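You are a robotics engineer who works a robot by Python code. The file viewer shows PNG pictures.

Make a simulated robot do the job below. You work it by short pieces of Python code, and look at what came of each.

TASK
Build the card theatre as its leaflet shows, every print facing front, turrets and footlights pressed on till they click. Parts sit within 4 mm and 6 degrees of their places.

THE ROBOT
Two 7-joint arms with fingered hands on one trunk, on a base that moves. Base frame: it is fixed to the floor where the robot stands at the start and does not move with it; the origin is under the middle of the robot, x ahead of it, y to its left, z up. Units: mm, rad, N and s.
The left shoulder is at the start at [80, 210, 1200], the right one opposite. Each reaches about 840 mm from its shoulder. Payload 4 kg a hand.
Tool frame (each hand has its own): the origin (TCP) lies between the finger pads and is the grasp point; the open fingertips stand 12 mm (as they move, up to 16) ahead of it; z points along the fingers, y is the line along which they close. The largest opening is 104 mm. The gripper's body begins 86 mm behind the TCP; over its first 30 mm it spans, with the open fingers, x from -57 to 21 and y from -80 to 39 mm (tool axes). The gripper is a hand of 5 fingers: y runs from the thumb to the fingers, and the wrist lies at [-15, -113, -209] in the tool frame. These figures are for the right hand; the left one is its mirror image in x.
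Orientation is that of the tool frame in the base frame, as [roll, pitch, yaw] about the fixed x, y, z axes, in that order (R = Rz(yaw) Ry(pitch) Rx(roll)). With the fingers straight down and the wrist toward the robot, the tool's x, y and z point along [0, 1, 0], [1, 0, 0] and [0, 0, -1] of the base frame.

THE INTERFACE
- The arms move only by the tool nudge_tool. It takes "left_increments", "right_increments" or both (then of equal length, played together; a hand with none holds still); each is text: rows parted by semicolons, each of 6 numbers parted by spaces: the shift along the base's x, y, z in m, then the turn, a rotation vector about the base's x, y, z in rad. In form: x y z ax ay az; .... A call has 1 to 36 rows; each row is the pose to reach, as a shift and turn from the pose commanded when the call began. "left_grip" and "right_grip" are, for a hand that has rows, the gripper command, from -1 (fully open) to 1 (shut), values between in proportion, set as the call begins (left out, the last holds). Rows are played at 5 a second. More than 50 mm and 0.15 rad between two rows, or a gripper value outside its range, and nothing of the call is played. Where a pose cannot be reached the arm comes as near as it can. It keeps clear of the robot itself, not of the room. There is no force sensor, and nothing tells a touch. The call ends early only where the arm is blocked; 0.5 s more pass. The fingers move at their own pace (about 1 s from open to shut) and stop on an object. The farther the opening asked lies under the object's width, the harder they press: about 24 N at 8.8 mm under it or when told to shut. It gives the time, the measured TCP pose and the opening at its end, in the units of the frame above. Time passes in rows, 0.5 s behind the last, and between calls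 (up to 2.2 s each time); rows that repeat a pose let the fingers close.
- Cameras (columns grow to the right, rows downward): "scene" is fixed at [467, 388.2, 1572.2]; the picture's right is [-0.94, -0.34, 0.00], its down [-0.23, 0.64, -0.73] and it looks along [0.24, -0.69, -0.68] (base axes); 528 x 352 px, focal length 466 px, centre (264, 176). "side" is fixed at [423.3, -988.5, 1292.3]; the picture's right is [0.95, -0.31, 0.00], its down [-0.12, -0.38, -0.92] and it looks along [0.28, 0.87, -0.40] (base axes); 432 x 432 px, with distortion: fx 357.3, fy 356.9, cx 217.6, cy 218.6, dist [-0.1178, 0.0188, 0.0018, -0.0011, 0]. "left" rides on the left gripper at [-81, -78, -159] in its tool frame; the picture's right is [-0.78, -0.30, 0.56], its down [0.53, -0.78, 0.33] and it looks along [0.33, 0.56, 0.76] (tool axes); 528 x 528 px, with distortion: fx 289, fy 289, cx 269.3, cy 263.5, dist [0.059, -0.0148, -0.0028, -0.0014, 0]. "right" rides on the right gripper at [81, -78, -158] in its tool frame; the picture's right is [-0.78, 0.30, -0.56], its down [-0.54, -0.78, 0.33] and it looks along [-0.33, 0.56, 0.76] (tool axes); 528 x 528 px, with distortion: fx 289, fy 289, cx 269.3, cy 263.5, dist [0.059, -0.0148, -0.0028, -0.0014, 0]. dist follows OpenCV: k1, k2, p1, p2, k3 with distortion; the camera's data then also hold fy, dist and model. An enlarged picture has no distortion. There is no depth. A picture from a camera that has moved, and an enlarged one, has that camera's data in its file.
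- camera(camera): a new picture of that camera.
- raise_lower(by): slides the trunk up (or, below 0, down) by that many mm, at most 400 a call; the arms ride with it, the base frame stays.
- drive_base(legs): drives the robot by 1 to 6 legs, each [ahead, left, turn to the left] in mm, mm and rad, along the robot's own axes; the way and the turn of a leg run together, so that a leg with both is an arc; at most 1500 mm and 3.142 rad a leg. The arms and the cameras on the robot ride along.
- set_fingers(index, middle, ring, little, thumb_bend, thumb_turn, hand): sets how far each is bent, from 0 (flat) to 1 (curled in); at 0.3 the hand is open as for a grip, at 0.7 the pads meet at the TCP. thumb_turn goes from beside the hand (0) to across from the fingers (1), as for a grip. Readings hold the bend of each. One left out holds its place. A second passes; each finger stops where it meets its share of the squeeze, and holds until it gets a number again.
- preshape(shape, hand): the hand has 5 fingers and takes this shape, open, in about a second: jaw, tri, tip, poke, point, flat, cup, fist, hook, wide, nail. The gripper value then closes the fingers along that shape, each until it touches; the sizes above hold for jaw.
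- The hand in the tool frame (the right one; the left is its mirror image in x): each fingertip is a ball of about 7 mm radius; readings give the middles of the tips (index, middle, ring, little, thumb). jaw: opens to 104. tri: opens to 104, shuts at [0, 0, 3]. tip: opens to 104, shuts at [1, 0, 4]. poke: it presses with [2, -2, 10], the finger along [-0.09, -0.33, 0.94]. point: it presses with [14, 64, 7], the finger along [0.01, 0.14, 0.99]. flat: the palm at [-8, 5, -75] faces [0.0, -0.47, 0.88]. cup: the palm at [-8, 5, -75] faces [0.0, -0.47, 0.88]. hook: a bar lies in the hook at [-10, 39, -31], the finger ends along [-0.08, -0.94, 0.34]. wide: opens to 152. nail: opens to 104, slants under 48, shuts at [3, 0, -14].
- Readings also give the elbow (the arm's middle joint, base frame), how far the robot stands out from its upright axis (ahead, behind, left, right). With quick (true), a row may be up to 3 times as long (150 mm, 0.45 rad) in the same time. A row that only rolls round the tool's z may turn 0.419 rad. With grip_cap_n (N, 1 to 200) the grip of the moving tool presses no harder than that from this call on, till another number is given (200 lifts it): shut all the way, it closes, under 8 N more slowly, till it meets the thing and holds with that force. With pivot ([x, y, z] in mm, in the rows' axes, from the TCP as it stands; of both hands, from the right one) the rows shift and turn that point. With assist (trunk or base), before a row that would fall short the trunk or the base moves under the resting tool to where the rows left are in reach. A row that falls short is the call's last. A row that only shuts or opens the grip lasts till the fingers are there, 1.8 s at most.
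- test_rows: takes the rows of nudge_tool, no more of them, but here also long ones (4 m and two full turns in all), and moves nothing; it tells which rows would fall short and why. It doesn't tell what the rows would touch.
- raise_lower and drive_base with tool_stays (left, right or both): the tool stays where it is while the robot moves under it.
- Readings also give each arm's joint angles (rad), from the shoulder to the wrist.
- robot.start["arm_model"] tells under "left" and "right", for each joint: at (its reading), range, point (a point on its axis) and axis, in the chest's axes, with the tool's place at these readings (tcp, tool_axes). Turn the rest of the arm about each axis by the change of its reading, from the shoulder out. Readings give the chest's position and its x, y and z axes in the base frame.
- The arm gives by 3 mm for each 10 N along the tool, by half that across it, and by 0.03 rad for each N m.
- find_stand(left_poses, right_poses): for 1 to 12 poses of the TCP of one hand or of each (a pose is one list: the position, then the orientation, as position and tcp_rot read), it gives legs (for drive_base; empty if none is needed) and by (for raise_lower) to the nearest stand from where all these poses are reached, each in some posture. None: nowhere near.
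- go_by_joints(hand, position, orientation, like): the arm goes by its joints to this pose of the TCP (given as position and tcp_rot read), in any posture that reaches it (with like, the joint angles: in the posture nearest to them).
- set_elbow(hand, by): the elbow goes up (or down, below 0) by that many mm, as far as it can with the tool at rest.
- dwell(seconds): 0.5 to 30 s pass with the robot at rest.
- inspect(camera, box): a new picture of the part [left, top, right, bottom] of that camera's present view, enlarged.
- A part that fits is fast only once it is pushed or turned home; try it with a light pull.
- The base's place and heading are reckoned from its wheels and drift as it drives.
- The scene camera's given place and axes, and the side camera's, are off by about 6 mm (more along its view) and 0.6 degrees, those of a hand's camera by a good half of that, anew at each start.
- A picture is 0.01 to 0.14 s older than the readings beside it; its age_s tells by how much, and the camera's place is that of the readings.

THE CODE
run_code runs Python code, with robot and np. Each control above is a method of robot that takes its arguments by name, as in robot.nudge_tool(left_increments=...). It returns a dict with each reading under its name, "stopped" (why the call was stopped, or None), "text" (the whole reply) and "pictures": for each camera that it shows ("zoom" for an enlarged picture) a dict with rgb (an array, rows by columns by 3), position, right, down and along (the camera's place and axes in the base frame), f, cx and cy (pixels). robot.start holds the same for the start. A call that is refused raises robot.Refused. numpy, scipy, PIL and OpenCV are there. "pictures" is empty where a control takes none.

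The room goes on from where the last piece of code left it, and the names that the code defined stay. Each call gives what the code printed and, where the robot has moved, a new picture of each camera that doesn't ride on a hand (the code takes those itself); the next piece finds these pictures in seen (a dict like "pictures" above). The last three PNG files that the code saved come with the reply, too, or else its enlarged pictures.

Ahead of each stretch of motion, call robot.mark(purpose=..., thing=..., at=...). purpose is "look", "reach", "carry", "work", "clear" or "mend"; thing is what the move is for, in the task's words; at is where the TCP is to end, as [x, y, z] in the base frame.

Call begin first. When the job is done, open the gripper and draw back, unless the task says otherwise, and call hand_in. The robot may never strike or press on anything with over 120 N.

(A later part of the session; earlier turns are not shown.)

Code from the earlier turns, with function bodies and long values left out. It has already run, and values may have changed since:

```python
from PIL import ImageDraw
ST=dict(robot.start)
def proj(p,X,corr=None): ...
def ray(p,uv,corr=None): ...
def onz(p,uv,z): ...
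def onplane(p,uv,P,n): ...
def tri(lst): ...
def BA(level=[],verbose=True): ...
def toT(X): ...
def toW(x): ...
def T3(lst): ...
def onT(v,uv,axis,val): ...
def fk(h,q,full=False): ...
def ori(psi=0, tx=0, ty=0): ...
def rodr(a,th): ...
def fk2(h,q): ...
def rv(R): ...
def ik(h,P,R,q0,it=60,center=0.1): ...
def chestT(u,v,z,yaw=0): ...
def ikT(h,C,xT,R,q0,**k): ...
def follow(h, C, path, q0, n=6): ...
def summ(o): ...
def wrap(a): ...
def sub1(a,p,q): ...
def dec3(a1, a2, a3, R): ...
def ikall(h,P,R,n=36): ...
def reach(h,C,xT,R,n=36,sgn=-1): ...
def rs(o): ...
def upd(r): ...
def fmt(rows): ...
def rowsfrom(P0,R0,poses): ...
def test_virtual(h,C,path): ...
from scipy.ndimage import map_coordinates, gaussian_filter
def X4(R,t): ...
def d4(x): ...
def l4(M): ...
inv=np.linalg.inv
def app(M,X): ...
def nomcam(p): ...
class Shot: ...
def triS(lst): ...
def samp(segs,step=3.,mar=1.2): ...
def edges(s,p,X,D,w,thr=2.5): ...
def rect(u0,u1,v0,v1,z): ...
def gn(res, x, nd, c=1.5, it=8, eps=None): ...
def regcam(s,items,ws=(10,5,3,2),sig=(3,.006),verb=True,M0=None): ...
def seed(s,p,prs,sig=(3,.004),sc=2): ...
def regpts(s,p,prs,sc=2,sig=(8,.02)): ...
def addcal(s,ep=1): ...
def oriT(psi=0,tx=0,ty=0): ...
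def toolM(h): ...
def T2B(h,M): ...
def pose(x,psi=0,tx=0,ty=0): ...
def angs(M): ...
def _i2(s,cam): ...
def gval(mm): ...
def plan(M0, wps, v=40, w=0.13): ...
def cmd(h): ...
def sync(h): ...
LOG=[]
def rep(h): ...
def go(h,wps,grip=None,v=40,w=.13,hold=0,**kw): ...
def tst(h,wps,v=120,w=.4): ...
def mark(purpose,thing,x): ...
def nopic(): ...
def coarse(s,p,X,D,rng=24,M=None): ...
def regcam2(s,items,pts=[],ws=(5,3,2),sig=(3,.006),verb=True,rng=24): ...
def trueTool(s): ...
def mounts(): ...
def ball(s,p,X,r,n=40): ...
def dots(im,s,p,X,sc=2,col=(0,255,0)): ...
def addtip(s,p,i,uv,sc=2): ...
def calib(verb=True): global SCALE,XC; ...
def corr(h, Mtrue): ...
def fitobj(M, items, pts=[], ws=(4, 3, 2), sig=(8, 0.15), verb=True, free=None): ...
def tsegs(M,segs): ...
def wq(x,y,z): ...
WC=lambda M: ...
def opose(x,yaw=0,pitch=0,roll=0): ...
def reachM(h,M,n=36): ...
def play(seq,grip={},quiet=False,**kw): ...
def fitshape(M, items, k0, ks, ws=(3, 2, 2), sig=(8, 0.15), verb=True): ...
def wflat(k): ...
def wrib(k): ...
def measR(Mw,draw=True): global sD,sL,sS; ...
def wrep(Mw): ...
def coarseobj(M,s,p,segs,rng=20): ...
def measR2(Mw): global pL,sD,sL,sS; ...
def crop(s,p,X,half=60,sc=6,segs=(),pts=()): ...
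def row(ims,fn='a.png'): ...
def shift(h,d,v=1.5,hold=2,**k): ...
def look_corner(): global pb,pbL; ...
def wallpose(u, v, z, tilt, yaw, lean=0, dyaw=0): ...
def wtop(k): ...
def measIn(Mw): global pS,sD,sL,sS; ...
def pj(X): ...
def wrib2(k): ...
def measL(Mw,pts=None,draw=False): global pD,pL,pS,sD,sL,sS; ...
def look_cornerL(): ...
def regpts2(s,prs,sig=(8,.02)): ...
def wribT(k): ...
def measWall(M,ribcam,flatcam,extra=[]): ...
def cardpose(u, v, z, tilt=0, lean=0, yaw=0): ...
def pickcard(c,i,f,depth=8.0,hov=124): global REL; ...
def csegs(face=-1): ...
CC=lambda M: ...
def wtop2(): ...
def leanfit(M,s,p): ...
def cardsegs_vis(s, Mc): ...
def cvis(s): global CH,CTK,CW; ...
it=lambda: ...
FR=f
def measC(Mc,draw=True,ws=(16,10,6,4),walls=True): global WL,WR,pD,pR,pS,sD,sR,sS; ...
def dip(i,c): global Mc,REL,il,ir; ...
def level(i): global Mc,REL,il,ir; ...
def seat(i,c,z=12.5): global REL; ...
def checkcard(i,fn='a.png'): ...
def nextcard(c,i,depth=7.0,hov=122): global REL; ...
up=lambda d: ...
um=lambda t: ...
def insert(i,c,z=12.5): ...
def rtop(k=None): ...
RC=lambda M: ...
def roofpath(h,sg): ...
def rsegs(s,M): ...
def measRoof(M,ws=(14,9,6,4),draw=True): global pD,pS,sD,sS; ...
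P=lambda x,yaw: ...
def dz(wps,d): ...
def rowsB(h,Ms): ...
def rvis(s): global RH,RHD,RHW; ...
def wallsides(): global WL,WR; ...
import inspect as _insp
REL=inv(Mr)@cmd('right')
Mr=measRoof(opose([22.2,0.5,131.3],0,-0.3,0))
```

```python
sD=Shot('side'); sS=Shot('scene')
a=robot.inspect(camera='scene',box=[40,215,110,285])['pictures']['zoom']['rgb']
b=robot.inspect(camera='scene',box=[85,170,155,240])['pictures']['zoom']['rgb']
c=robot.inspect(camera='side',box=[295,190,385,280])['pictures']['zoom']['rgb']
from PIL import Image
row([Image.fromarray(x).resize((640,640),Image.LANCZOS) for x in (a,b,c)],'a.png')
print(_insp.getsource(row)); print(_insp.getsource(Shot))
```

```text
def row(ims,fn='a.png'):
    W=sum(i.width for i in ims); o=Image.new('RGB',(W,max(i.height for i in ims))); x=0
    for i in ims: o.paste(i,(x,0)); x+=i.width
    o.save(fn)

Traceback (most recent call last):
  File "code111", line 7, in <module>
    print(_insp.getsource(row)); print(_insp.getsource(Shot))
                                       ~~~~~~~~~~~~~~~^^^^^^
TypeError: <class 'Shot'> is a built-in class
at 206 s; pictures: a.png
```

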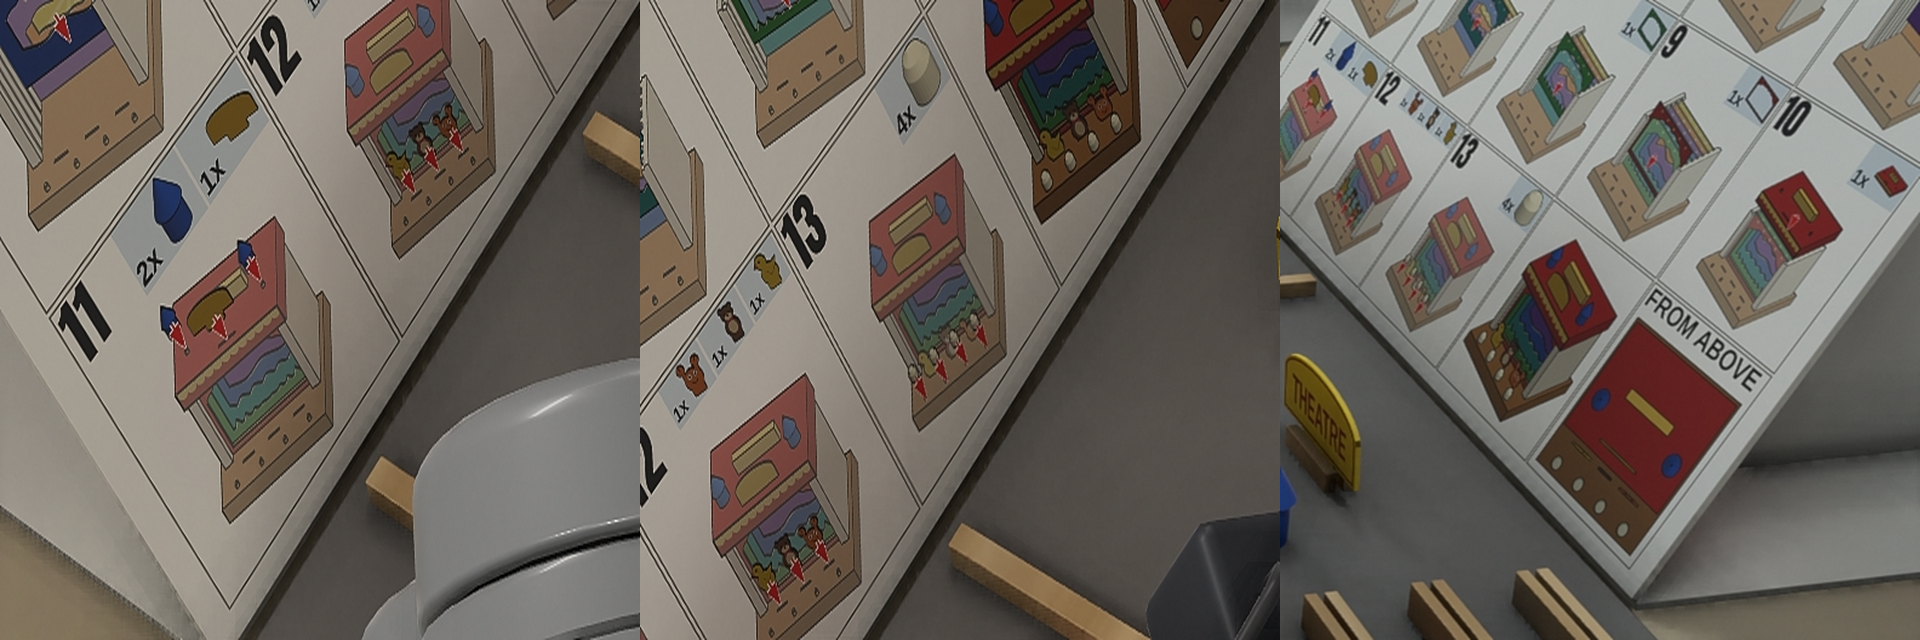

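```python
D=[]
for h,st,c in LOG:
    try: D.append((h,st[h+'_shape'],np.array(st[h+'_bend'],float),np.array(st[h+'_fingertips'],float),st[h+'_finger_gap']))
    except Exception as e: pass
print(D[-1]); 
for f in range(5):
    seenb={}
    for h,sh,b,t,g in D:
        tt=t[f].copy()
        if h=='left': tt[0]*=-1
        seenb.setdefault((sh,round(b[f],2)),[]).append(tt)
    print('finger',f)
    for k in sorted(seenb): print('  ',k,np.mean(seenb[k],0).round(1),len(seenb[k]))
```

```text
('right', 'tri', array([0.68, 0.68, 1.  , 1.  , 0.66, 1.  ]), array([[  7.9,   8.9,   4.9],
       [ -8.5,   8.9,   3.7],
       [-25.1,  -5.6, -66.3],
       [-37.1,  -4.6, -71.5],
       [  0.3, -13.5,   2.6]]), 5.2)
finger 0
   ('jaw', np.float64(0.56)) [ 6.4 24.   5.4] 2
   ('jaw', np.float64(0.57)) [ 6.1 24.   3.9] 3
   ('jaw', np.float64(0.61)) [ 5.4 18.4  4.9] 1
   ('jaw', np.float64(0.62)) [ 7.1 16.9  5. ] 1
   ('jaw', np.float64(0.66)) [ 3.9 10.6  5.5] 3
   ('jaw', np.float64(0.67)) [6.4 9.2 5. ] 7
   ('jaw', np.float64(0.68)) [6.7 8.8 4.1] 13
   ('jaw', np.float64(0.7)) [5.6 7.7 3.6] 1
   ('tri', np.float64(0.59)) [ 7.5 21.6  3.7] 1
   ('tri', np.float64(0.64)) [ 8.8 14.8  4.2] 4
   ('tri', np.float64(0.65)) [ 9.2 14.1  4.1] 5
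   ('tri', np.float64(0.66)) [ 8.5 12.2  3.6] 3
   ('tri', np.float64(0.67)) [ 8.3 10.7  4. ] 7
   ('tri', np.float64(0.68)) [7.9 8.6 4.4] 7
   ('tri', np.float64(0.69)) [7.6 2.8 4.4] 4
   ('tri', np.float64(0.7)) [8.7 5.2 4.1] 25
   ('tri', np.float64(0.71)) [8.6 4.7 3.5] 8
finger 1
   ('jaw', np.float64(0.57)) [-11.   24.2   4.2] 4
   ('jaw', np.float64(0.58)) [-11.2  23.7   3.5] 1
   ('jaw', np.float64(0.63)) [-11.3  15.8   4. ] 1
   ('jaw', np.float64(0.64)) [-9.5 15.7  2.9] 1
   ('jaw', np.float64(0.67)) [-12.3  10.3   5.1] 1
   ('jaw', np.float64(0.68)) [-11.3   9.1   4. ] 9
   ('jaw', np.float64(0.69)) [-11.1   9.    4.2] 12
   ('jaw', np.float64(0.7)) [-10.5   8.    3.6] 2
   ('tri', np.float64(0.58)) [-9.5 22.6  4.3] 1
   ('tri', np.float64(0.64)) [-7.4 16.1  4. ] 2
   ('tri', np.float64(0.65)) [-8.5 13.6  4. ] 7
   ('tri', np.float64(0.67)) [-9.1 11.   4.2] 5
   ('tri', np.float64(0.68)) [-9.1  9.2  3.6] 8
   ('tri', np.float64(0.69)) [-8.8  9.3  3.8] 1
   ('tri', np.float64(0.7)) [-9.1  6.4  3.3] 5
   ('tri', np.float64(0.71)) [-9.   5.1  3.3] 33
   ('tri', np.float64(0.72)) [-8.7  6.4 -2. ] 1
   ('tri', np.float64(0.74)) [-9.1 -0.1 -2.8] 1
finger 2
   ('jaw', np.float64(0.57)) [-26.9  24.5  -0.2] 5
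   ('jaw', np.float64(0.64)) [-27.3  16.    0.2] 1
   ('jaw', np.float64(0.66)) [-27.4  13.    0. ] 1
   ('jaw', np.float64(0.69)) [-27.9   8.4   0.1] 8
   ('jaw', np.float64(0.7)) [-27.9   6.8   0.5] 15
   ('jaw', np.float64(0.71)) [-26.9   4.7   0.2] 1
   ('tri', np.float64(0.95)) [-25.1  -6.9 -55.1] 14
   ('tri', np.float64(0.96)) [-25.1  -7.  -56.5] 7
   ('tri', np.float64(0.98)) [-24.6  -7.  -60.4] 2
   ('tri', np.float64(0.99)) [-25.3  -6.3 -61.8] 2
   ('tri', np.float64(1.0)) [-25.1  -4.6 -65.3] 39
finger 3
   ('jaw', np.float64(0.57)) [-42.5  26.4 -12.6] 5
   ('jaw', np.float64(0.65)) [-41.   17.3 -13.4] 1
   ('jaw', np.float64(0.68)) [-43.3  13.  -12. ] 1
   ('jaw', np.float64(0.7)) [-42.3   8.1 -12.9] 11
   ('jaw', np.float64(0.71)) [-42.6   5.4 -12.5] 12
   ('jaw', np.float64(0.72)) [-42.3   4.2 -13.7] 1
   ('tri', np.float64(0.96)) [-36.4  -8.3 -61.9] 14
   ('tri', np.float64(0.97)) [-36.1  -8.1 -62.7] 5
   ('tri', np.float64(0.98)) [-35.7  -7.8 -64. ] 2
   ('tri', np.float64(0.99)) [-35.9  -7.6 -66.1] 2
   ('tri', np.float64(1.0)) [-36.9  -5.3 -70.8] 41
finger 4
   ('jaw', np.float64(0.56)) [ -0.8 -25.5   2.9] 2
   ('jaw', np.float64(0.57)) [  0.5 -25.9   3. ] 3
   ('jaw', np.float64(0.6)) [  0.8 -21.6   2.7] 1
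   ('jaw', np.float64(0.62)) [  0.7 -22.6   2.8] 1
   ('jaw', np.float64(0.64)) [  0.5 -15.2   2.8] 2
   ('jaw', np.float64(0.65)) [  0.3 -14.4   2.7] 15
   ('jaw', np.float64(0.66)) [  0.  -16.1   3.9] 7
   ('tri', np.float64(0.58)) [  0.  -23.3   2.7] 1
   ('tri', np.float64(0.64)) [ -0.3 -14.    2.8] 3
   ('tri', np.float64(0.65)) [  0.2 -14.4   3. ] 5
   ('tri', np.float64(0.66)) [  0.1 -13.5   2.8] 12
   ('tri', np.float64(0.67)) [  0.  -11.4   2.9] 4
   ('tri', np.float64(0.68)) [  0.4 -11.    3.1] 1
   ('tri', np.float64(0.69)) [ 0.2 -7.4  2.1] 13
   ('tri', np.float64(0.7)) [-0.  -6.9  2.7] 22
   ('tri', np.float64(0.71)) [ 0.3 -6.4  2.5] 2
   ('tri', np.float64(0.73)) [-0.4 -2.3  1.2] 1
at 206 s; pictures: none, as the robot has not moved
```

```python
def rectify(s,p,M,ax,rng,sc=3,grid=20):
    # picture of the plane of M spanned by axes ax[0] (to the right) and ax[1] (downward)
    a=np.arange(rng[0],rng[1],np.sign(rng[1]-rng[0])/sc); b=np.arange(rng[2],rng[3],np.sign(rng[3]-rng[2])/sc); A,B=np.meshgrid(a,b); X=np.zeros(A.shape+(3,)); X[...,ax[0]]=A; X[...,ax[1]]=B
    uv=s.pr(p,app(M,X.reshape(-1,3))).reshape(A.shape+(2,))-.5
    im=Image.fromarray(np.stack([map_coordinates(p['rgb'][...,c].astype(float),[uv[...,1],uv[...,0]],order=3,mode='nearest') for c in range(3)],-1).clip(0,255).astype(np.uint8)); dr=ImageDraw.Draw(im,'RGBA')
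    for g in range(-400,401,grid):
        x=(g-rng[0])*sc*np.sign(rng[1]-rng[0]); y=(g-rng[2])*sc*np.sign(rng[3]-rng[2])
        dr.line([x,0,x,im.height],fill=(0,255,0,70)); dr.text((x+2,2),str(g),fill=(255,255,0)); dr.line([0,y,im.width,y],fill=(0,255,0,70)); dr.text((2,y+2),str(g),fill=(255,255,0))
    return im
sD=Shot('side'); sS=Shot('scene'); Mt=toolM('right')
p=sD.zoom(app(Mt,np.array([[0,70,20],[0,-180,-260],[0,70,-260],[0,-180,20.]])))
rectify(sD,p,Mt,(1,2),(70,-190,-270,20),3).save('a.png')
ims=[]
for s,X in [(sD,(141.6,-74.8,0)),(sD,(-33.6,139.3,0)),(sD,(183,-30,0)),(sS,(183,-30,0))]:
    p=s.zoom([X]); ims.append(crop(s,p,X,80,3,pts=[X])[0])
row(ims,'b.png')
```

```text
at 206 s; pictures: a.png, b.png
```

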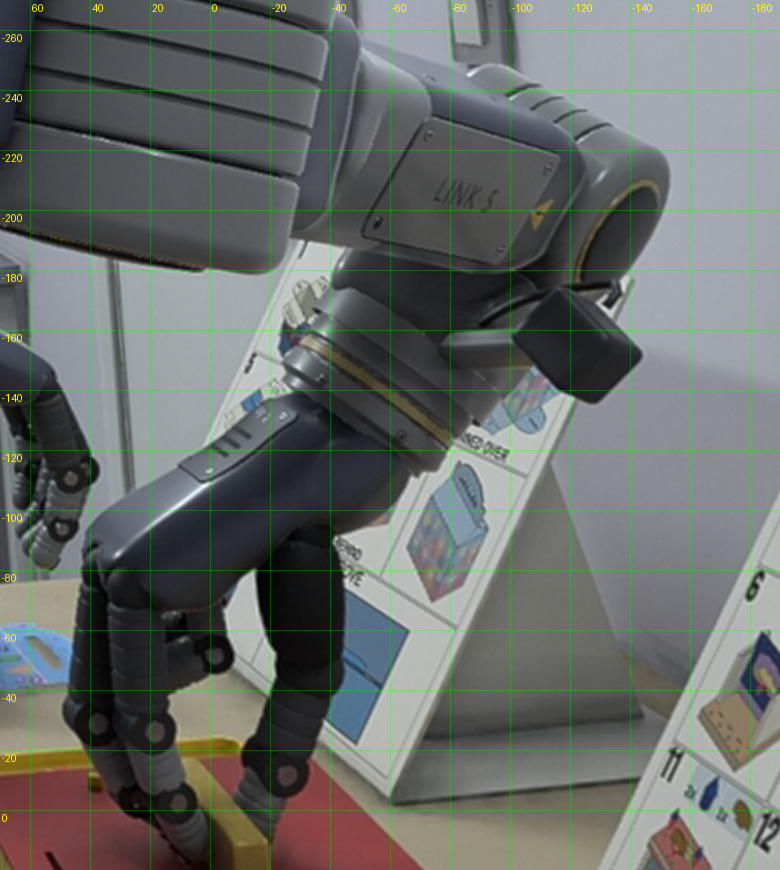

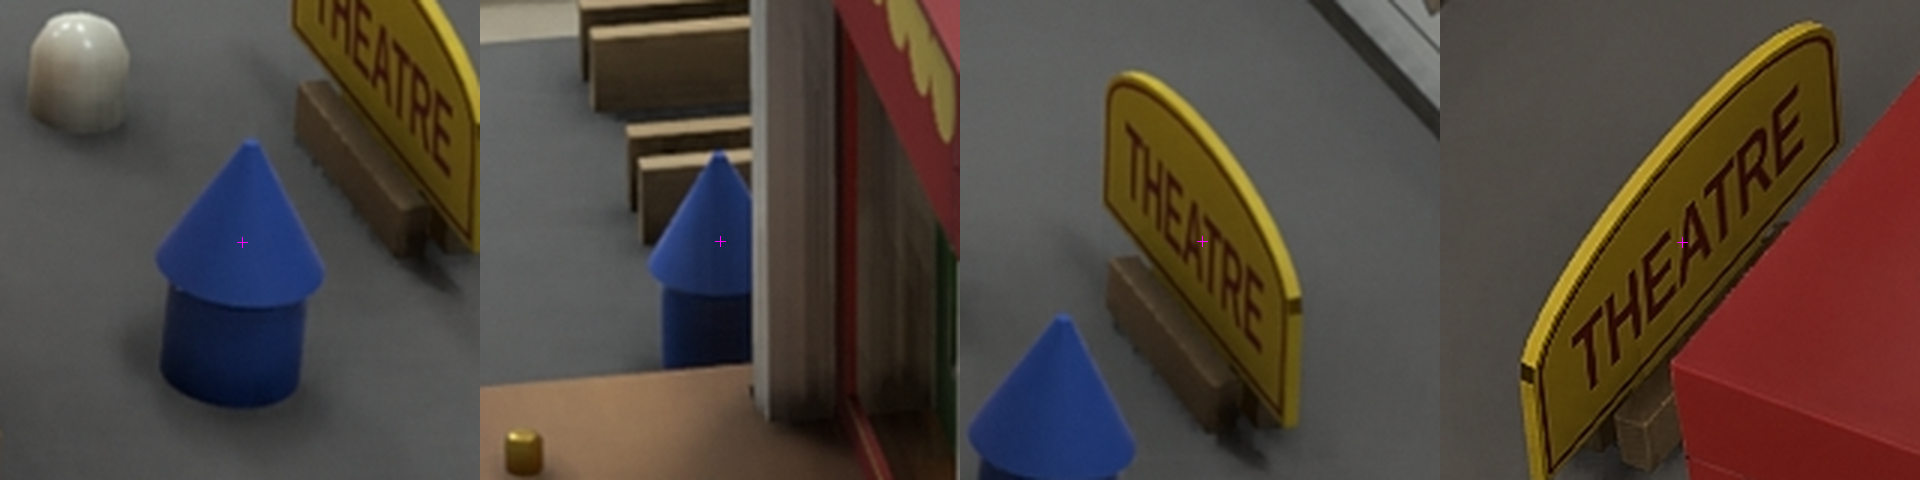

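```python
def revpts(s,M,spec,step=.8):
    # spec: ('s',r0,z0,r1,z1) outline of a cone piece; ('f',r,z,a) front arc of half angle a; ('b',r,z,a) back arc
    o=app(inv(M),s.M[:3,3]); d=np.hypot(*o[:2]); f0=np.arctan2(o[1],o[0]); X=[]; D=[]
    for sp in spec:
        if sp[0] in 'slr':
            _,r0,z0,r1,z1=sp[:5]; k=-(r1-r0)/(z1-z0); c=(r0-k*(o[2]-z0))/d
            if abs(c)>=1: c=np.sign(c)*.999
            for sg in {'s':(1,-1),'l':(-1,),'r':(1,)}[sp[0]]:
                f=f0+sg*np.arccos(c); e=np.array([np.cos(f),np.sin(f)]); a=np.r_[r0*e,z0]; b=np.r_[r1*e,z1]
                for t in np.linspace(.12,.88,sp[5]): X.append(a+(b-a)*t); D.append((b-a)/np.linalg.norm(b-a))
        else:
            _,r,z,a,n=sp; a=(-a,a) if np.isscalar(a) else a
            for f in f0+(np.pi if sp[0]=='b' else 0)+np.radians(np.linspace(a[0],a[1],n)): X.append([r*np.cos(f),r*np.sin(f),z]); D.append([-np.sin(f),np.cos(f),0])
    return np.array(X),np.array(D)
def fitrev(M,items,spec,k0=(),ws=(6,4,3,2),sig=(8,8,8,.15,.15),ks=2,verb=True,mask=None):
    # items: (shot, picture[, spec]); spec(k) gives the outline list
    M0=M.copy(); k0=np.array(k0,float); sg=np.r_[sig,np.full(len(k0),ks) if np.isscalar(ks) else ks]; y=np.zeros(5+len(k0))
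    def cur(y): return M0@d4(np.r_[y[:5],0]),k0+y[5:]
    def pts(it,y):
        Mx,k=cur(y); X,D=revpts(it[0],Mx,(it[2] if len(it)>2 else spec)(k)); return app(Mx,X),D@Mx[:3,:3].T
    for w in ws:
        dat=[]
        for it in items:
            X,D=pts(it,y); ok,m,n=edges(it[0],it[1],X,D,w)
            if mask is not None: ok&=mask(it,X,m,n)
            dat.append((it,ok,m[ok],n[ok]))
        nd=sum(len(d[2]) for d in dat)
        def res(y): return np.concatenate([((it[0].pr(it[1],pts(it,y)[0][ok])-m)*n).sum(1)/.7 for it,ok,m,n in dat]+[y/sg])
        y,H=gn(res,y,nd,c=max(.7,w/2.5))
    Mx,k=cur(y); e=np.abs(res(y)[:nd])*.7; t=[]; i=0
    for it,ok,m,n in dat: t.append(f'{it[0].cam} {int((e[i:i+len(m)]<.8).sum())}/{len(m)}'); i+=len(m)
    if verb: print('rev',t,'pos',Mx[:3,3].round(2),'axis deg',np.degrees(Mx[:2,2]).round(1),'k',k.round(2),'sd',np.sqrt(np.diag(np.linalg.inv(H)))[:3].round(2) if np.ndim(H)==2 else '')
    return Mx,k
def drawrev(it,M,sp,half=60,sc=4,more=()):
    s,p=it[:2]; X,_=revpts(s,M,sp); im,q=crop(s,p,app(M,X.mean(0)),half,sc); dr=ImageDraw.Draw(im)
    for u,v in s.pr(q,app(M,X))*sc: dr.ellipse([u-1,v-1,u+1,v+1],fill=(0,255,0))
    for Y in more:
        u,v=s.pr(q,np.array(Y,float))*sc; dr.line([u-5,v,u+5,v],fill=(255,0,255)); dr.line([u,v-5,u,v+5],fill=(255,0,255))
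    return im
TUR=lambda k:[('s',k[0],0,k[0],k[2]-3,10),('s',k[1],k[2],.5,k[3],16),('f',k[0],0,75,14),('f',k[1],k[2],85,16)]
it=(sD,sD.zoom([(141.6,-74.8,0)]))
T2,KT=fitrev(opose([142.5,-74.8,-20.3]),[it],TUR,[10,12,18,36],ws=(8,6,4,3,2),sig=(5,5,.01,.001,.001))
ims=[drawrev(it,T2,TUR(KT),70,4)]
PEG=lambda k:[('s',k[0],0,k[0],k[1]-1.2,6),('f',k[0],0,70,8),('b',k[0]-k[2],k[1],60,8)]
PG=[]
for v in (-67.6,68):
    X=np.array([2,v,131.03]); its=[(s,s.zoom([X])) for s in (sS,sD)]
    M,k=fitrev(opose(X),its,PEG,[3,6,.6],ws=(5,4,3,2),sig=(3,3,.05,.001,.001),ks=[.5,.5,.2]); PG.append(M)
    ims+=[drawrev(i,M,PEG(k),28,8) for i in its]
row(ims)
```

```text
rev ['side 82/82'] pos [140.83 -76.52 -20.3 ] axis deg [ 0. -0.] k [ 9.7  11.78 17.87 38.26] sd [0.1  0.19 0.01]
rev ['scene 22/28', 'side 20/28'] pos [  2.7  -66.85 131.07] axis deg [0. 0.] k [2.82 5.62 0.65] sd [0.06 0.11 0.05]
rev ['scene 24/28', 'side 22/28'] pos [  2.28  68.35 131.06] axis deg [-0. -0.] k [2.73 5.78 0.66] sd [0.07 0.1  0.05]
at 206 s; pictures: none, as the robot has not moved
```

```python
row(ims,'c.png'); print([i.size for i in ims])
```

```text
[(560, 560), (448, 448), (448, 448), (448, 448), (448, 448)]
at 206 s; pictures: none, as the robot has not moved
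```

```python
row(ims[:1],'a.png'); row(ims[1:],'b.png')
```

```text
at 206 s; pictures: a.png, b.png
```

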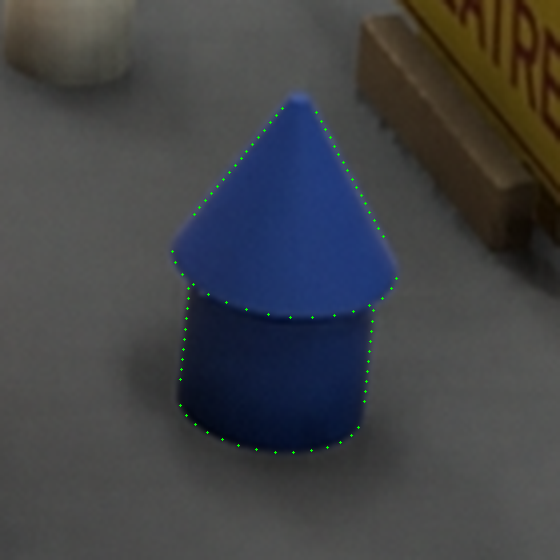

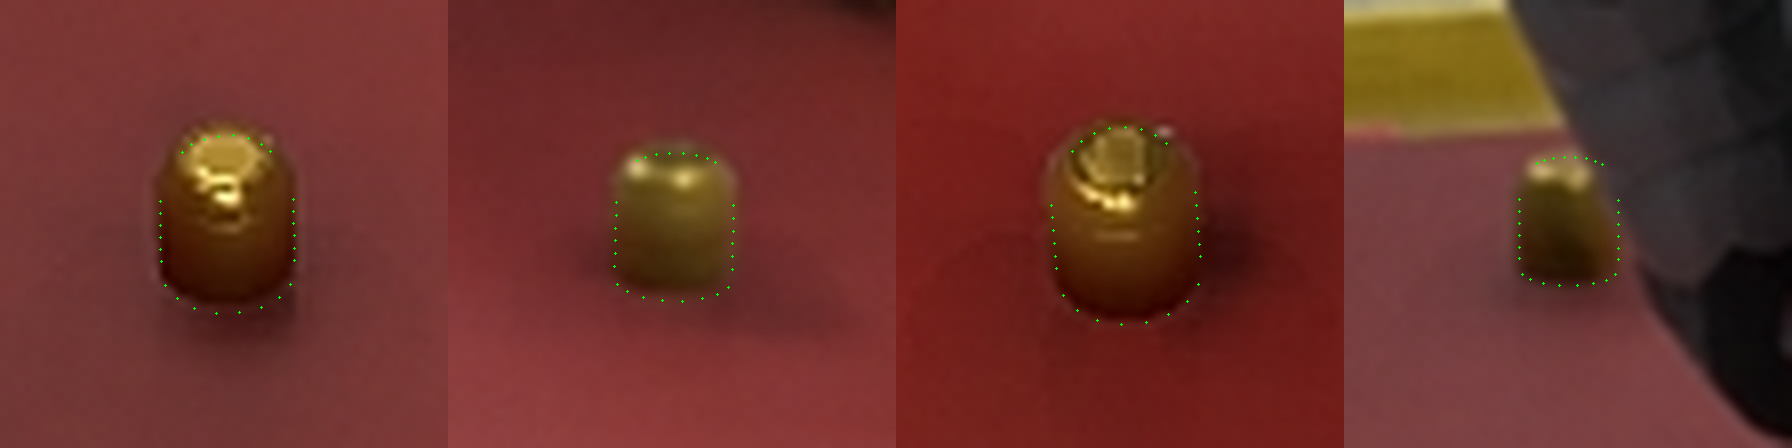

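```python
def cap(a,b,r,r2=None,n=6):
    return [np.r_[np.array(a,float)*(1-t)+np.array(b,float)*t,r*(1-t)+(r if r2 is None else r2)*t] for t in np.linspace(0,1,n)]
def handS(h,yf,yt,shape='tri',zt=3):
    # spheres of the hand; yf, yt: y of the middles of finger tips and thumb tip
    P={}
    def fing(x,xm,y,dz=0): return cap((x,y,4+dz),(x,y*.85+12,-6+dz),7,8.5,3)+cap((x,y*.85+12,-6+dz),((x+xm)/2,y*.6+22,-29+dz),8.5,9.5,4)+cap(((x+xm)/2,y*.6+22,-29+dz),(xm,27,-80),9.5,11)
    def curl(x,xm): return cap((xm,27,-78),(x,12,-38),10,9.5,4)+cap((x,12,-38),(x,-12,-48),9.5,8.5,3)
    if shape=='tri': P['fingers']=fing(8.5,12,yf)+fing(-9,-9,yf); P['curled']=curl(-26,-28)+curl(-39,-46)
    elif shape=='tip': P['fingers']=fing(1,12,yf); P['curled']=curl(-10,-9)+curl(-26,-28)+curl(-39,-46)
    else: P['fingers']=fing(6,12,yf)+fing(-11,-9,yf); P['curled']=fing(-28,-28,yf,-4)+fing(-43,-46,yf,-16)
    P['thumb']=cap((0,yt,zt),(0,yt*.8-14,zt-15),7.5,9.5,3)+cap((0,yt*.8-14,zt-15),(2,yt*.4-28,-45),9.5,12,4)+cap((2,yt*.4-28,-45),(5,-30,-85),13,16,4)
    P['palm']=sum([cap((x,25,-86),(x*.7-5,-50,-125),14,18) for x in (10,-17,-44)],[])
    P['wrist']=cap((-15,-57,-141),(-15,-113,-209),36,46)
    P['camera']=cap((30,-70,-152),(81,-84,-166),10,10,4)+[np.r_[83,-84,-166,26]]
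    for k in P:
        P[k]=np.array(P[k])
        if h=='left': P[k][:,0]*=-1
    return P
OB={'roof':((-42,-91,106),(86,92,131)),'house':((-37.5,-86,0),(82,86.5,110)),'plate':((-89.5,-94.3,-20),(89.5,94.3,0)),'handle':((20,-40,131),(31.3,41,151)),'mat':((-400,-500,-60),(500,500,-20.3)),
    'signst':((181.5,-65,-20),(184.5,5,15)),'figst':((-114,-275,-20),(-110,-130,32)),'F1':((-123,-63,-20),(-107,-47,-1)),'F2':((-54,-132,-20),(-39,-117,-1)),'F3':((139,-5,-20),(155,11,-1)),'F4':((68,128,-20),(83,143,-1))}
def clear(h,Ms,yf,yt,shape='tri',skip=(),lim=15,zt=3):
    P=handS(h,yf,yt,shape,zt); out={}
    for i,M in enumerate(Ms):
        for k,S in P.items():
            X=app(M,S[:,:3])
            ds={n:(np.linalg.norm(np.maximum(0,np.maximum(np.array(b[0])-X,X-np.array(b[1]))),axis=1)-S[:,3]).min() for n,b in OB.items() if n not in skip}
            ds['leaflet']=(((248-X[:,0])*np.cos(.42)+(X[:,2]+20)*np.sin(.42))-S[:,3]).min()
            for n,d in ds.items():
                if d<out.get((k,n),(lim,))[0]: out[(k,n)]=(round(float(d),1),i)
    print(len(Ms),'rows; near:',out); return out
mk=lambda M:app(M,np.zeros(3))
c=cmd('right'); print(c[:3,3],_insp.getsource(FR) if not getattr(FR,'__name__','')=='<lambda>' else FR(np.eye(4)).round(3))
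G=np.array([140.8,-76.5,-20.3+10+3.5])
a=c.copy(); a[2,3]=178
W1=[(a,18),pose([75,-45,180],160,-3),pose([135,-76,150],135,-2.4),pose([G[0],G[1],45],135,-2.4)]
clear('right',plan(c,W1,40,.13)[3:],24,-26); clear('right',[pose(G+[0,0,z],135,-2.4) for z in (0,10,20,40)],22,-24)
W2=[pose(G,135,-2.4),pose([G[0],G[1],60],135,-2.4),pose([130,-85,175],100,-2.4),pose([2.7,-67,175],0,-2.4),pose([2.7,-67,144.5],0,-2.4)]
clear('right',plan(W2[0],W2[1:],40,.13),15,-17)
tst('right',W1+W2)
print('sign'); clear('right',[pose([183,-30,z],0,-5.8) for z in (10,20,40,80)],18,-18,skip=['signst'])
```

```text
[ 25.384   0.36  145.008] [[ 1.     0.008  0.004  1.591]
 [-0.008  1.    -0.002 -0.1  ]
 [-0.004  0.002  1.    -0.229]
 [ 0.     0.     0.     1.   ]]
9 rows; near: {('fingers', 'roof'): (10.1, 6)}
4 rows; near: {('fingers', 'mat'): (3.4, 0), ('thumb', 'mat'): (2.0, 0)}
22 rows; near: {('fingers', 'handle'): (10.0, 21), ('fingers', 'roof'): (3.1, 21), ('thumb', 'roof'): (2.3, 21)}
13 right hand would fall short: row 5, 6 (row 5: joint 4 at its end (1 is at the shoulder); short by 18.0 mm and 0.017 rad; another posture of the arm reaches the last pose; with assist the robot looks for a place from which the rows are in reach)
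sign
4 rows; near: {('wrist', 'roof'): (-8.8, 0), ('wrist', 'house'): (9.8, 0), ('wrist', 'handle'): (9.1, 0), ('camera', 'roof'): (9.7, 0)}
at 206 s; pictures: scene, side
```

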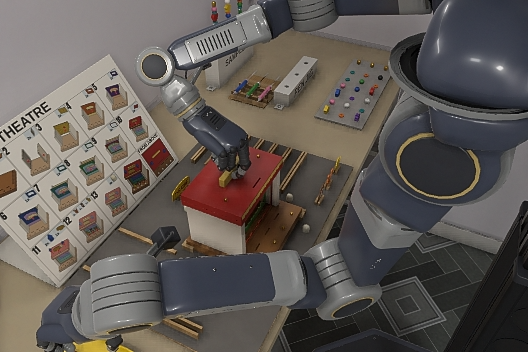

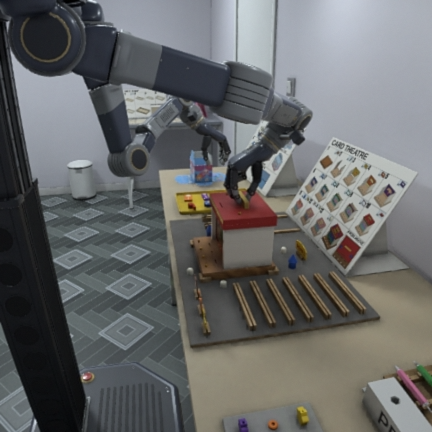

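```python
for ps in (120,110,100,90,75,60):
    print(ps); clear('right',[pose(G+[0,0,z],ps,-2.4) for z in (0,10,20,40,80,120)],23,-24,skip=['mat'],lim=20)
    W1=[(a,18),pose([75,-45,185],150,-3),pose([135,-76,155],ps,-2.4),pose([G[0],G[1],45],ps,-2.4),pose(G,ps,-2.4)]
    tst('right',W1)
```

```text
120
6 rows; near: {('fingers', 'plate'): (19.6, 0), ('curled', 'signst'): (11.1, 0), ('fingers', 'roof'): (19.2, 4)}
7 right hand would fall short: row 7 (row 7: joint 4 at its end (1 is at the shoulder); short by 44.0 mm and 0.0 rad; the last pose is in reach with the trunk moved by -50.0 mm; with assist the robot looks for a place from which the rows are in reach)
110
6 rows; near: {('curled', 'signst'): (8.8, 0)}
8 right hand would fall short: row 8 (row 8: joint 4 at its end (1 is at the shoulder); short by 5.0 mm and 0.0 rad; the last pose is in reach with the trunk moved by -150.0 mm; with assist the robot looks for a place from which the rows are in reach)
100
6 rows; near: {('curled', 'signst'): (7.7, 0)}
8 every row is in reach
90
6 rows; near: {('curled', 'signst'): (7.3, 0)}
9 every row is in reach
75
6 rows; near: {('fingers', 'signst'): (14.2, 0), ('curled', 'signst'): (10.8, 0)}
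9 every row is in reach
60
6 rows; near: {('fingers', 'signst'): (7.0, 0), ('curled', 'signst'): (16.7, 0), ('palm', 'roof'): (19.4, 0), ('camera', 'roof'): (7.4, 0), ('thumb', 'roof'): (19.8, 3)}
10 every row is in reach
at 206 s; pictures: scene, side
```

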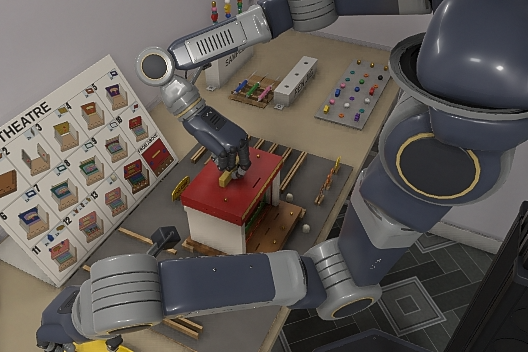

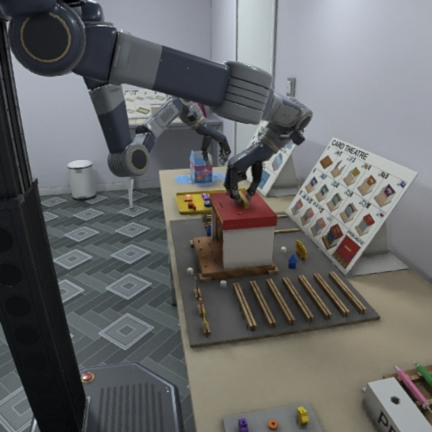

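```python
c=cmd('right'); a=c.copy(); a[2,3]=180
W1=[(a,18),pose([60,-50,190],140,-3),pose([125,-76,170],85,-2.4),pose([141,-76.5,110],75,-2.4),FR(pose([G[0],G[1],42],75,-2.4))]
Ms=plan(c,W1,40,.14); clear('right',Ms[2:],24,-24,lim=20)
if tst('right',W1,40,.14):
    mark('clear','roof',a[:3,3])
    play({'right':[c,c]+Ms[:2]},{'right':gval(34)},quiet=True) if False else None
    up=plan(c,[a],18); play({'right':[c,c]+up},{'right':gval(34)})
    mark('reach','turret',G)
    go('right',W1[1:],v=42,w=.14,hold=1)
    Mr=measRoof(Mr)
```

```text
16 rows; near: {}
18 every row is in reach
right t 208.6 at [ 25.9   0.4 179.8] [179.5  -4.3   0.8] read-cmd [ 0.5  0.1 -0.2] [ 0.04 -0.12  0.01] gap 33.1 q [-0.04  1.34 -1.59  0.76  1.96 -1.89 -2.27]
right t 212.4 at [140.7 -76.5  42.9] [74.8 -2.4  0.4] read-cmd [-1.6  0.1  1.1] [-0.03  0.1   0.29] gap 33.1 q [ 0.53  1.01 -1.6   0.94  1.79 -0.83 -1.16]
fit ['scene 358/368', 'side 246/306'] [] pos [ 22.41   1.1  131.16] zyx [0.22 0.19 0.03]
at 212 s; pictures: scene, side, a.png
```

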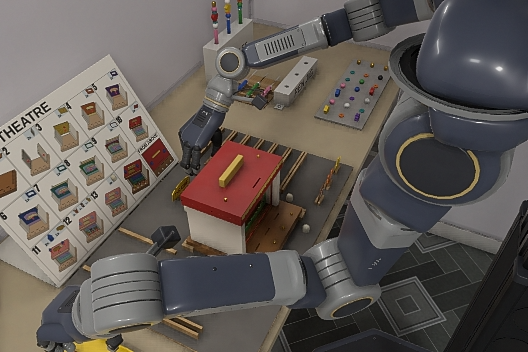

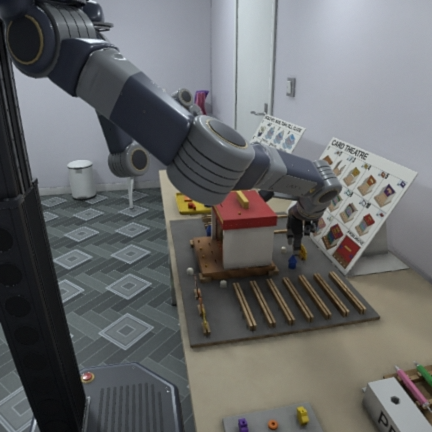

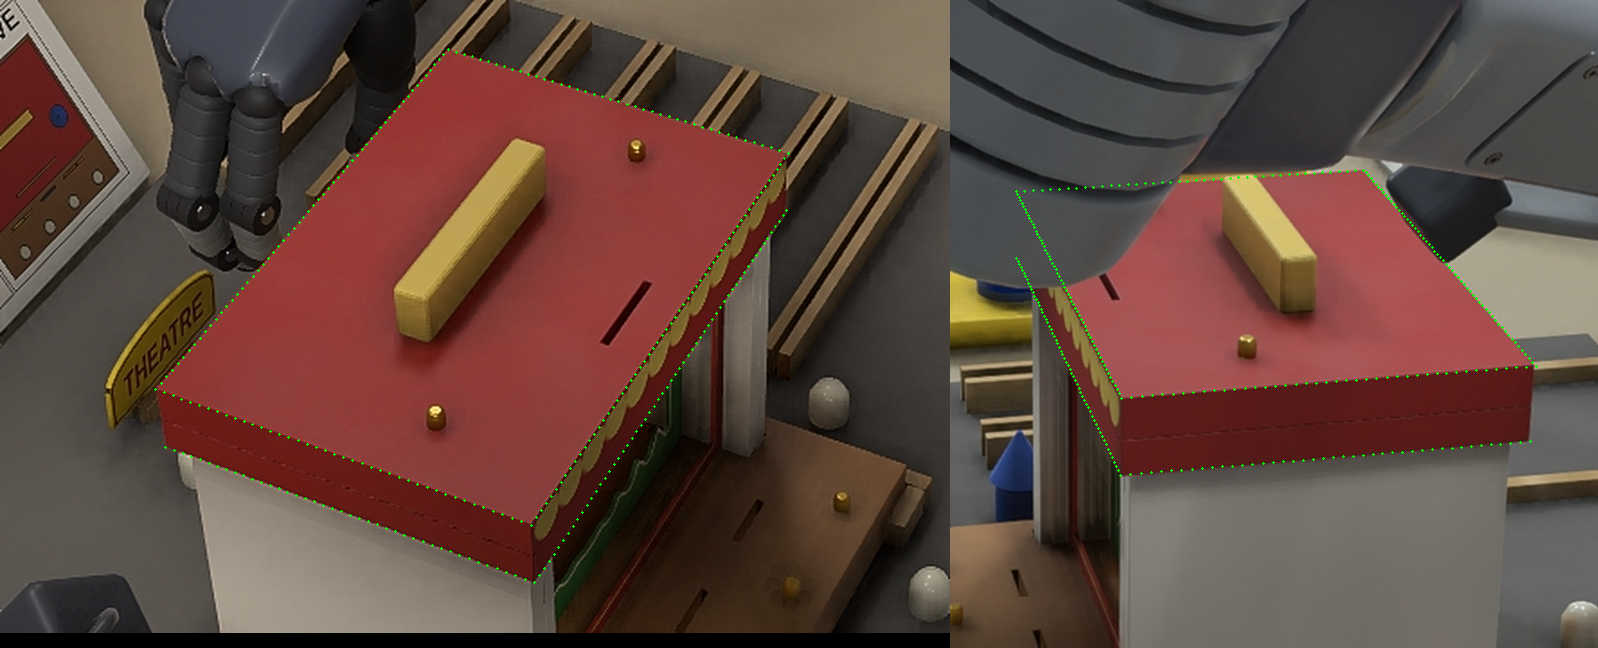

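```python
def tipsT(h): 
    t=np.array(ST[h+'_fingertips']); return app(toolM(h),t/SCALE)
s=Shot('right'); p=s.zoom(np.vstack([G+[0,0,-15],G+[0,0,30],tipsT('right')[[0,1,4]]]),m=25)
it=(s,p)
Th,_=fitrev(T2,[it],lambda k:TUR(KT),ws=(16,12,8,5,3,2),sig=(4,4,4,.001,.001))
im1=s.draw(p,[],None,1.7,list(tipsT('right')[[0,1,4]]))
sD=Shot('side'); pD=sD.zoom([G+[0,0,20]])
row([im1,drawrev(it,Th,TUR(KT),120,3.5)],'a.png'); row([sD.draw(pD,[],None,2,list(tipsT('right')[[0,1,4]])),s.draw(s.full,[],None,1.6)],'b.png')
print(np.array(ST['right_fingertips']))
```

```text
rev ['right 58/72'] pos [141.8  -73.61 -19.21] axis deg [ 0. -0.] k [] sd [0.15 0.1  0.3 ]
[[  7.5  23.9   5.6]
 [ -8.9  25.1   3.9]
 [-25.2  -7.1 -55.8]
 [-37.   -8.2 -62.6]
 [ -0.7 -25.2   3.2]]
at 212 s; pictures: a.png, b.png
```

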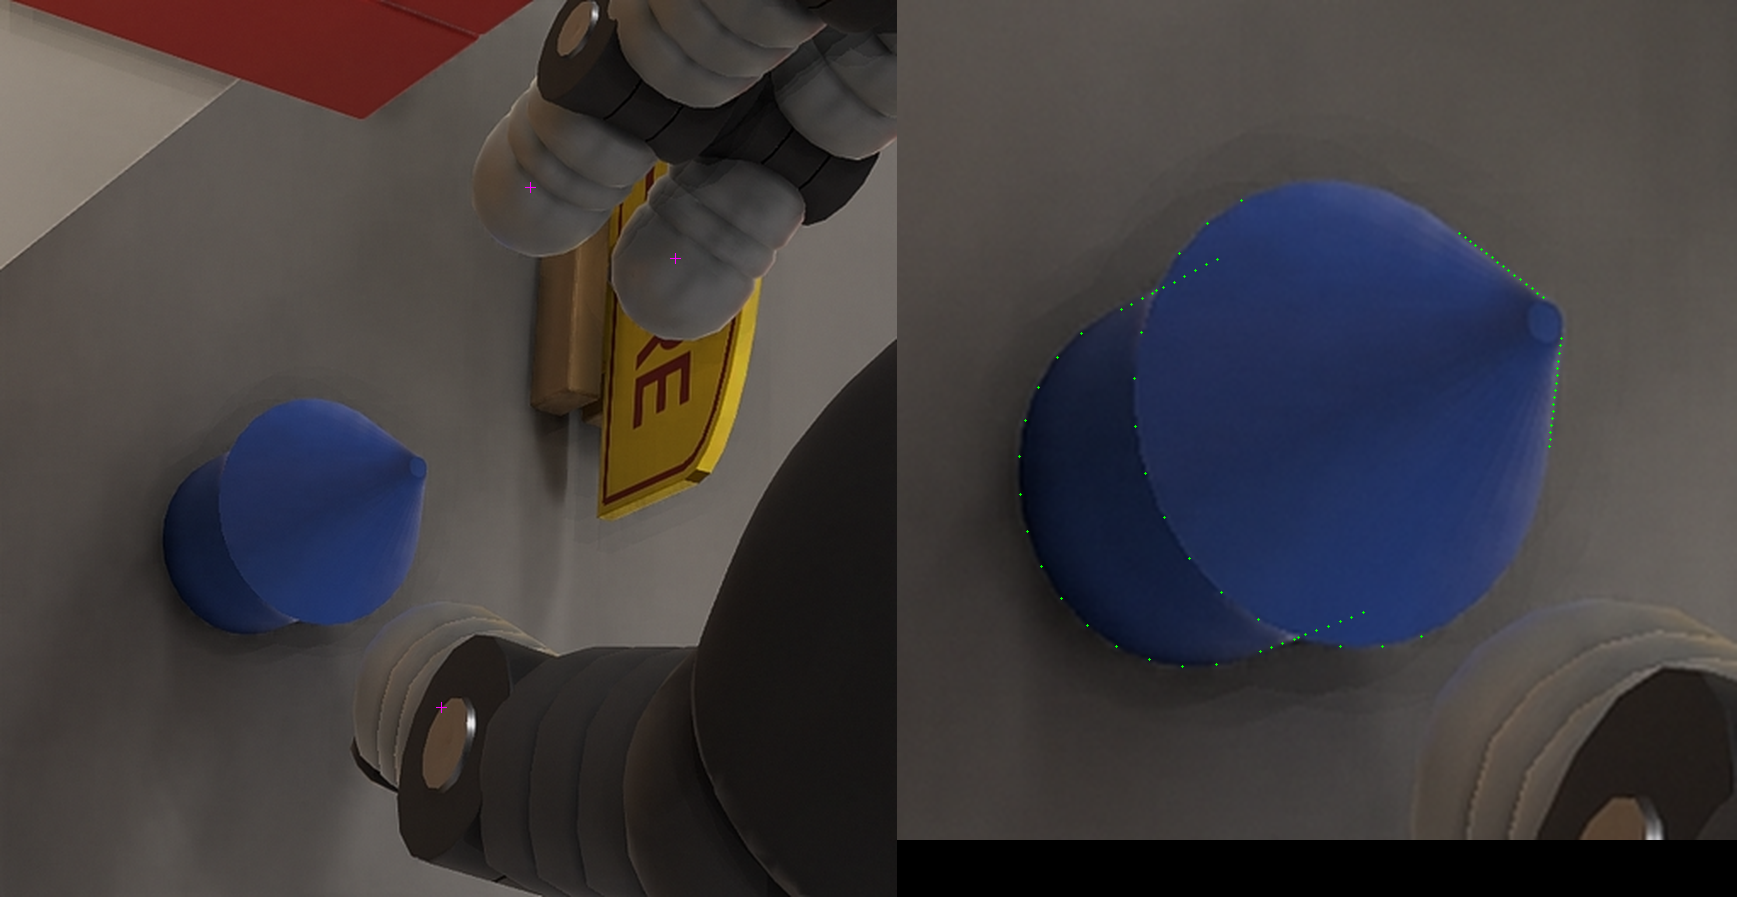

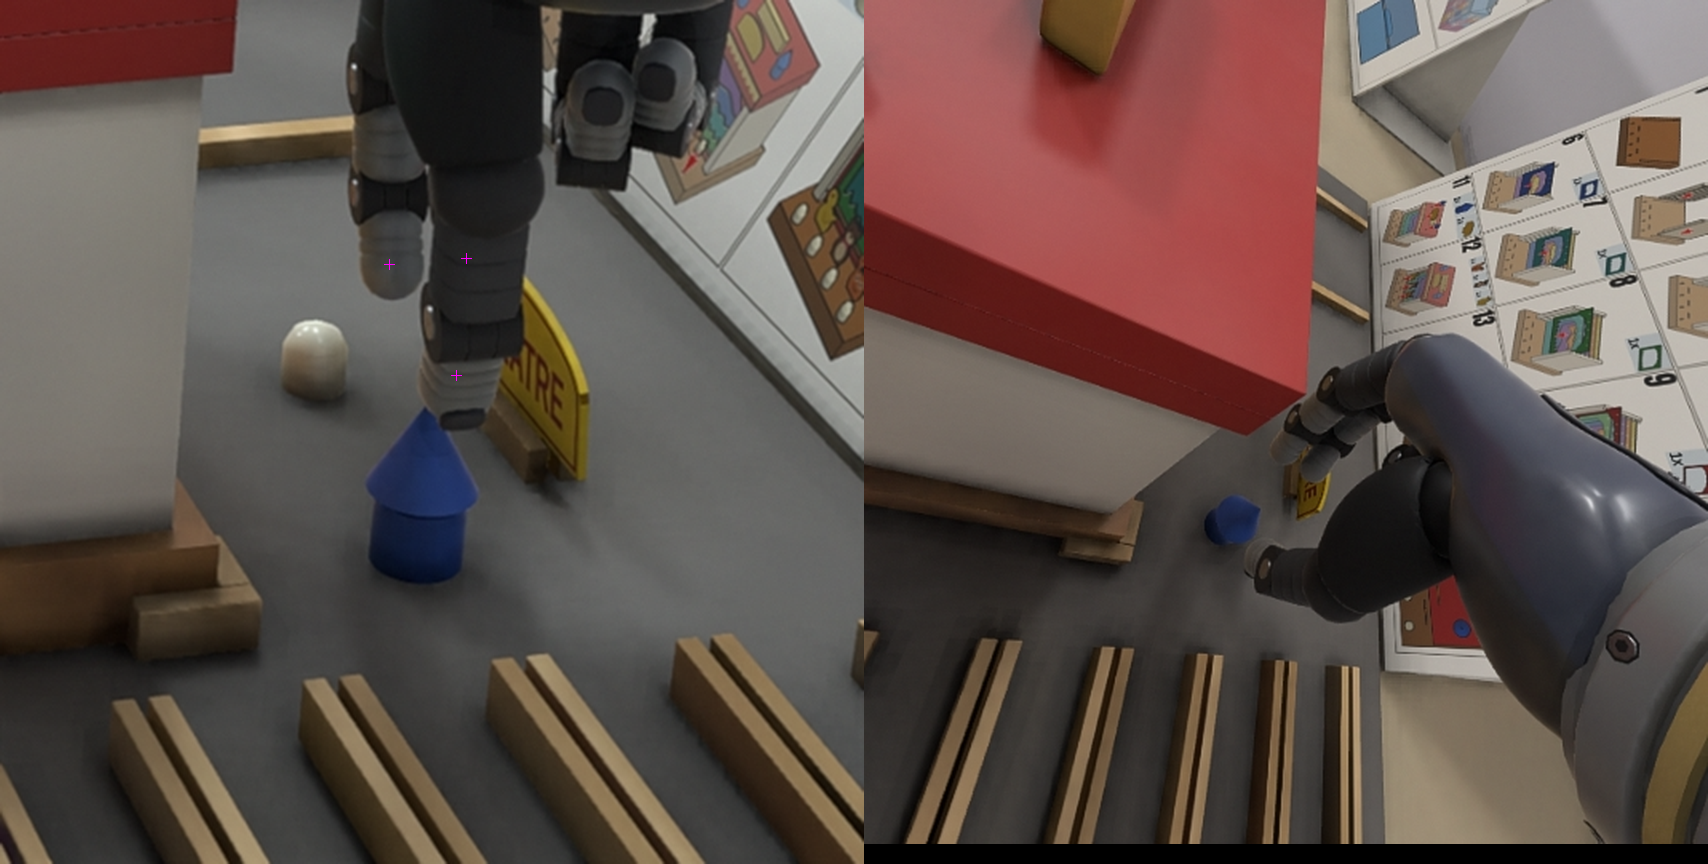

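```python
Gt=FR(pose([141.6,-75.8,-6.8],75,-2.4))
go('right',[(Gt,16)],hold=1)
r=go('right',[Gt],grip=1,hold=1,grip_cap_n=16)
print(np.array(ST['right_fingertips']),ST['right_bend'])
s=Shot('right'); p=s.zoom(np.vstack([G+[0,0,-15],G+[0,0,30],tipsT('right')[[0,1,4]]]),m=25)
sD=Shot('side'); pD=sD.zoom([G+[0,0,5]])
row([s.draw(p,[],None,1.7,list(tipsT('right')[[0,1,4]])),sD.draw(pD,[],None,2,list(tipsT('right')[[0,1,4]]))],'a.png')
```

```text
right t 213.7 at [142.6 -75.6  -7.2] [74.8 -2.2  0.4] read-cmd [-0.6  0.3 -0.1] [-0.25  0.16  0.29] gap 33.1 q [ 0.44  0.93 -1.56  0.75  1.84 -0.8  -1.33]
right t 215.2 at [142.7 -75.8  -6.9] [74.8 -2.2  0.4] read-cmd [-0.5  0.1  0.2] [-0.25  0.16  0.29] gap 10.3 q [ 0.44  0.93 -1.56  0.75  1.84 -0.8  -1.33]
[[ 10.   11.5   4.3]
 [ -9.2  12.1   3.9]
 [-24.8  -7.1 -58.8]
 [-36.1  -8.1 -65.3]
 [ -2.  -16.7   2.7]] [0.65, 0.67, 0.97, 0.99, 0.64, 1.0]
at 215 s; pictures: scene, side, a.png
```

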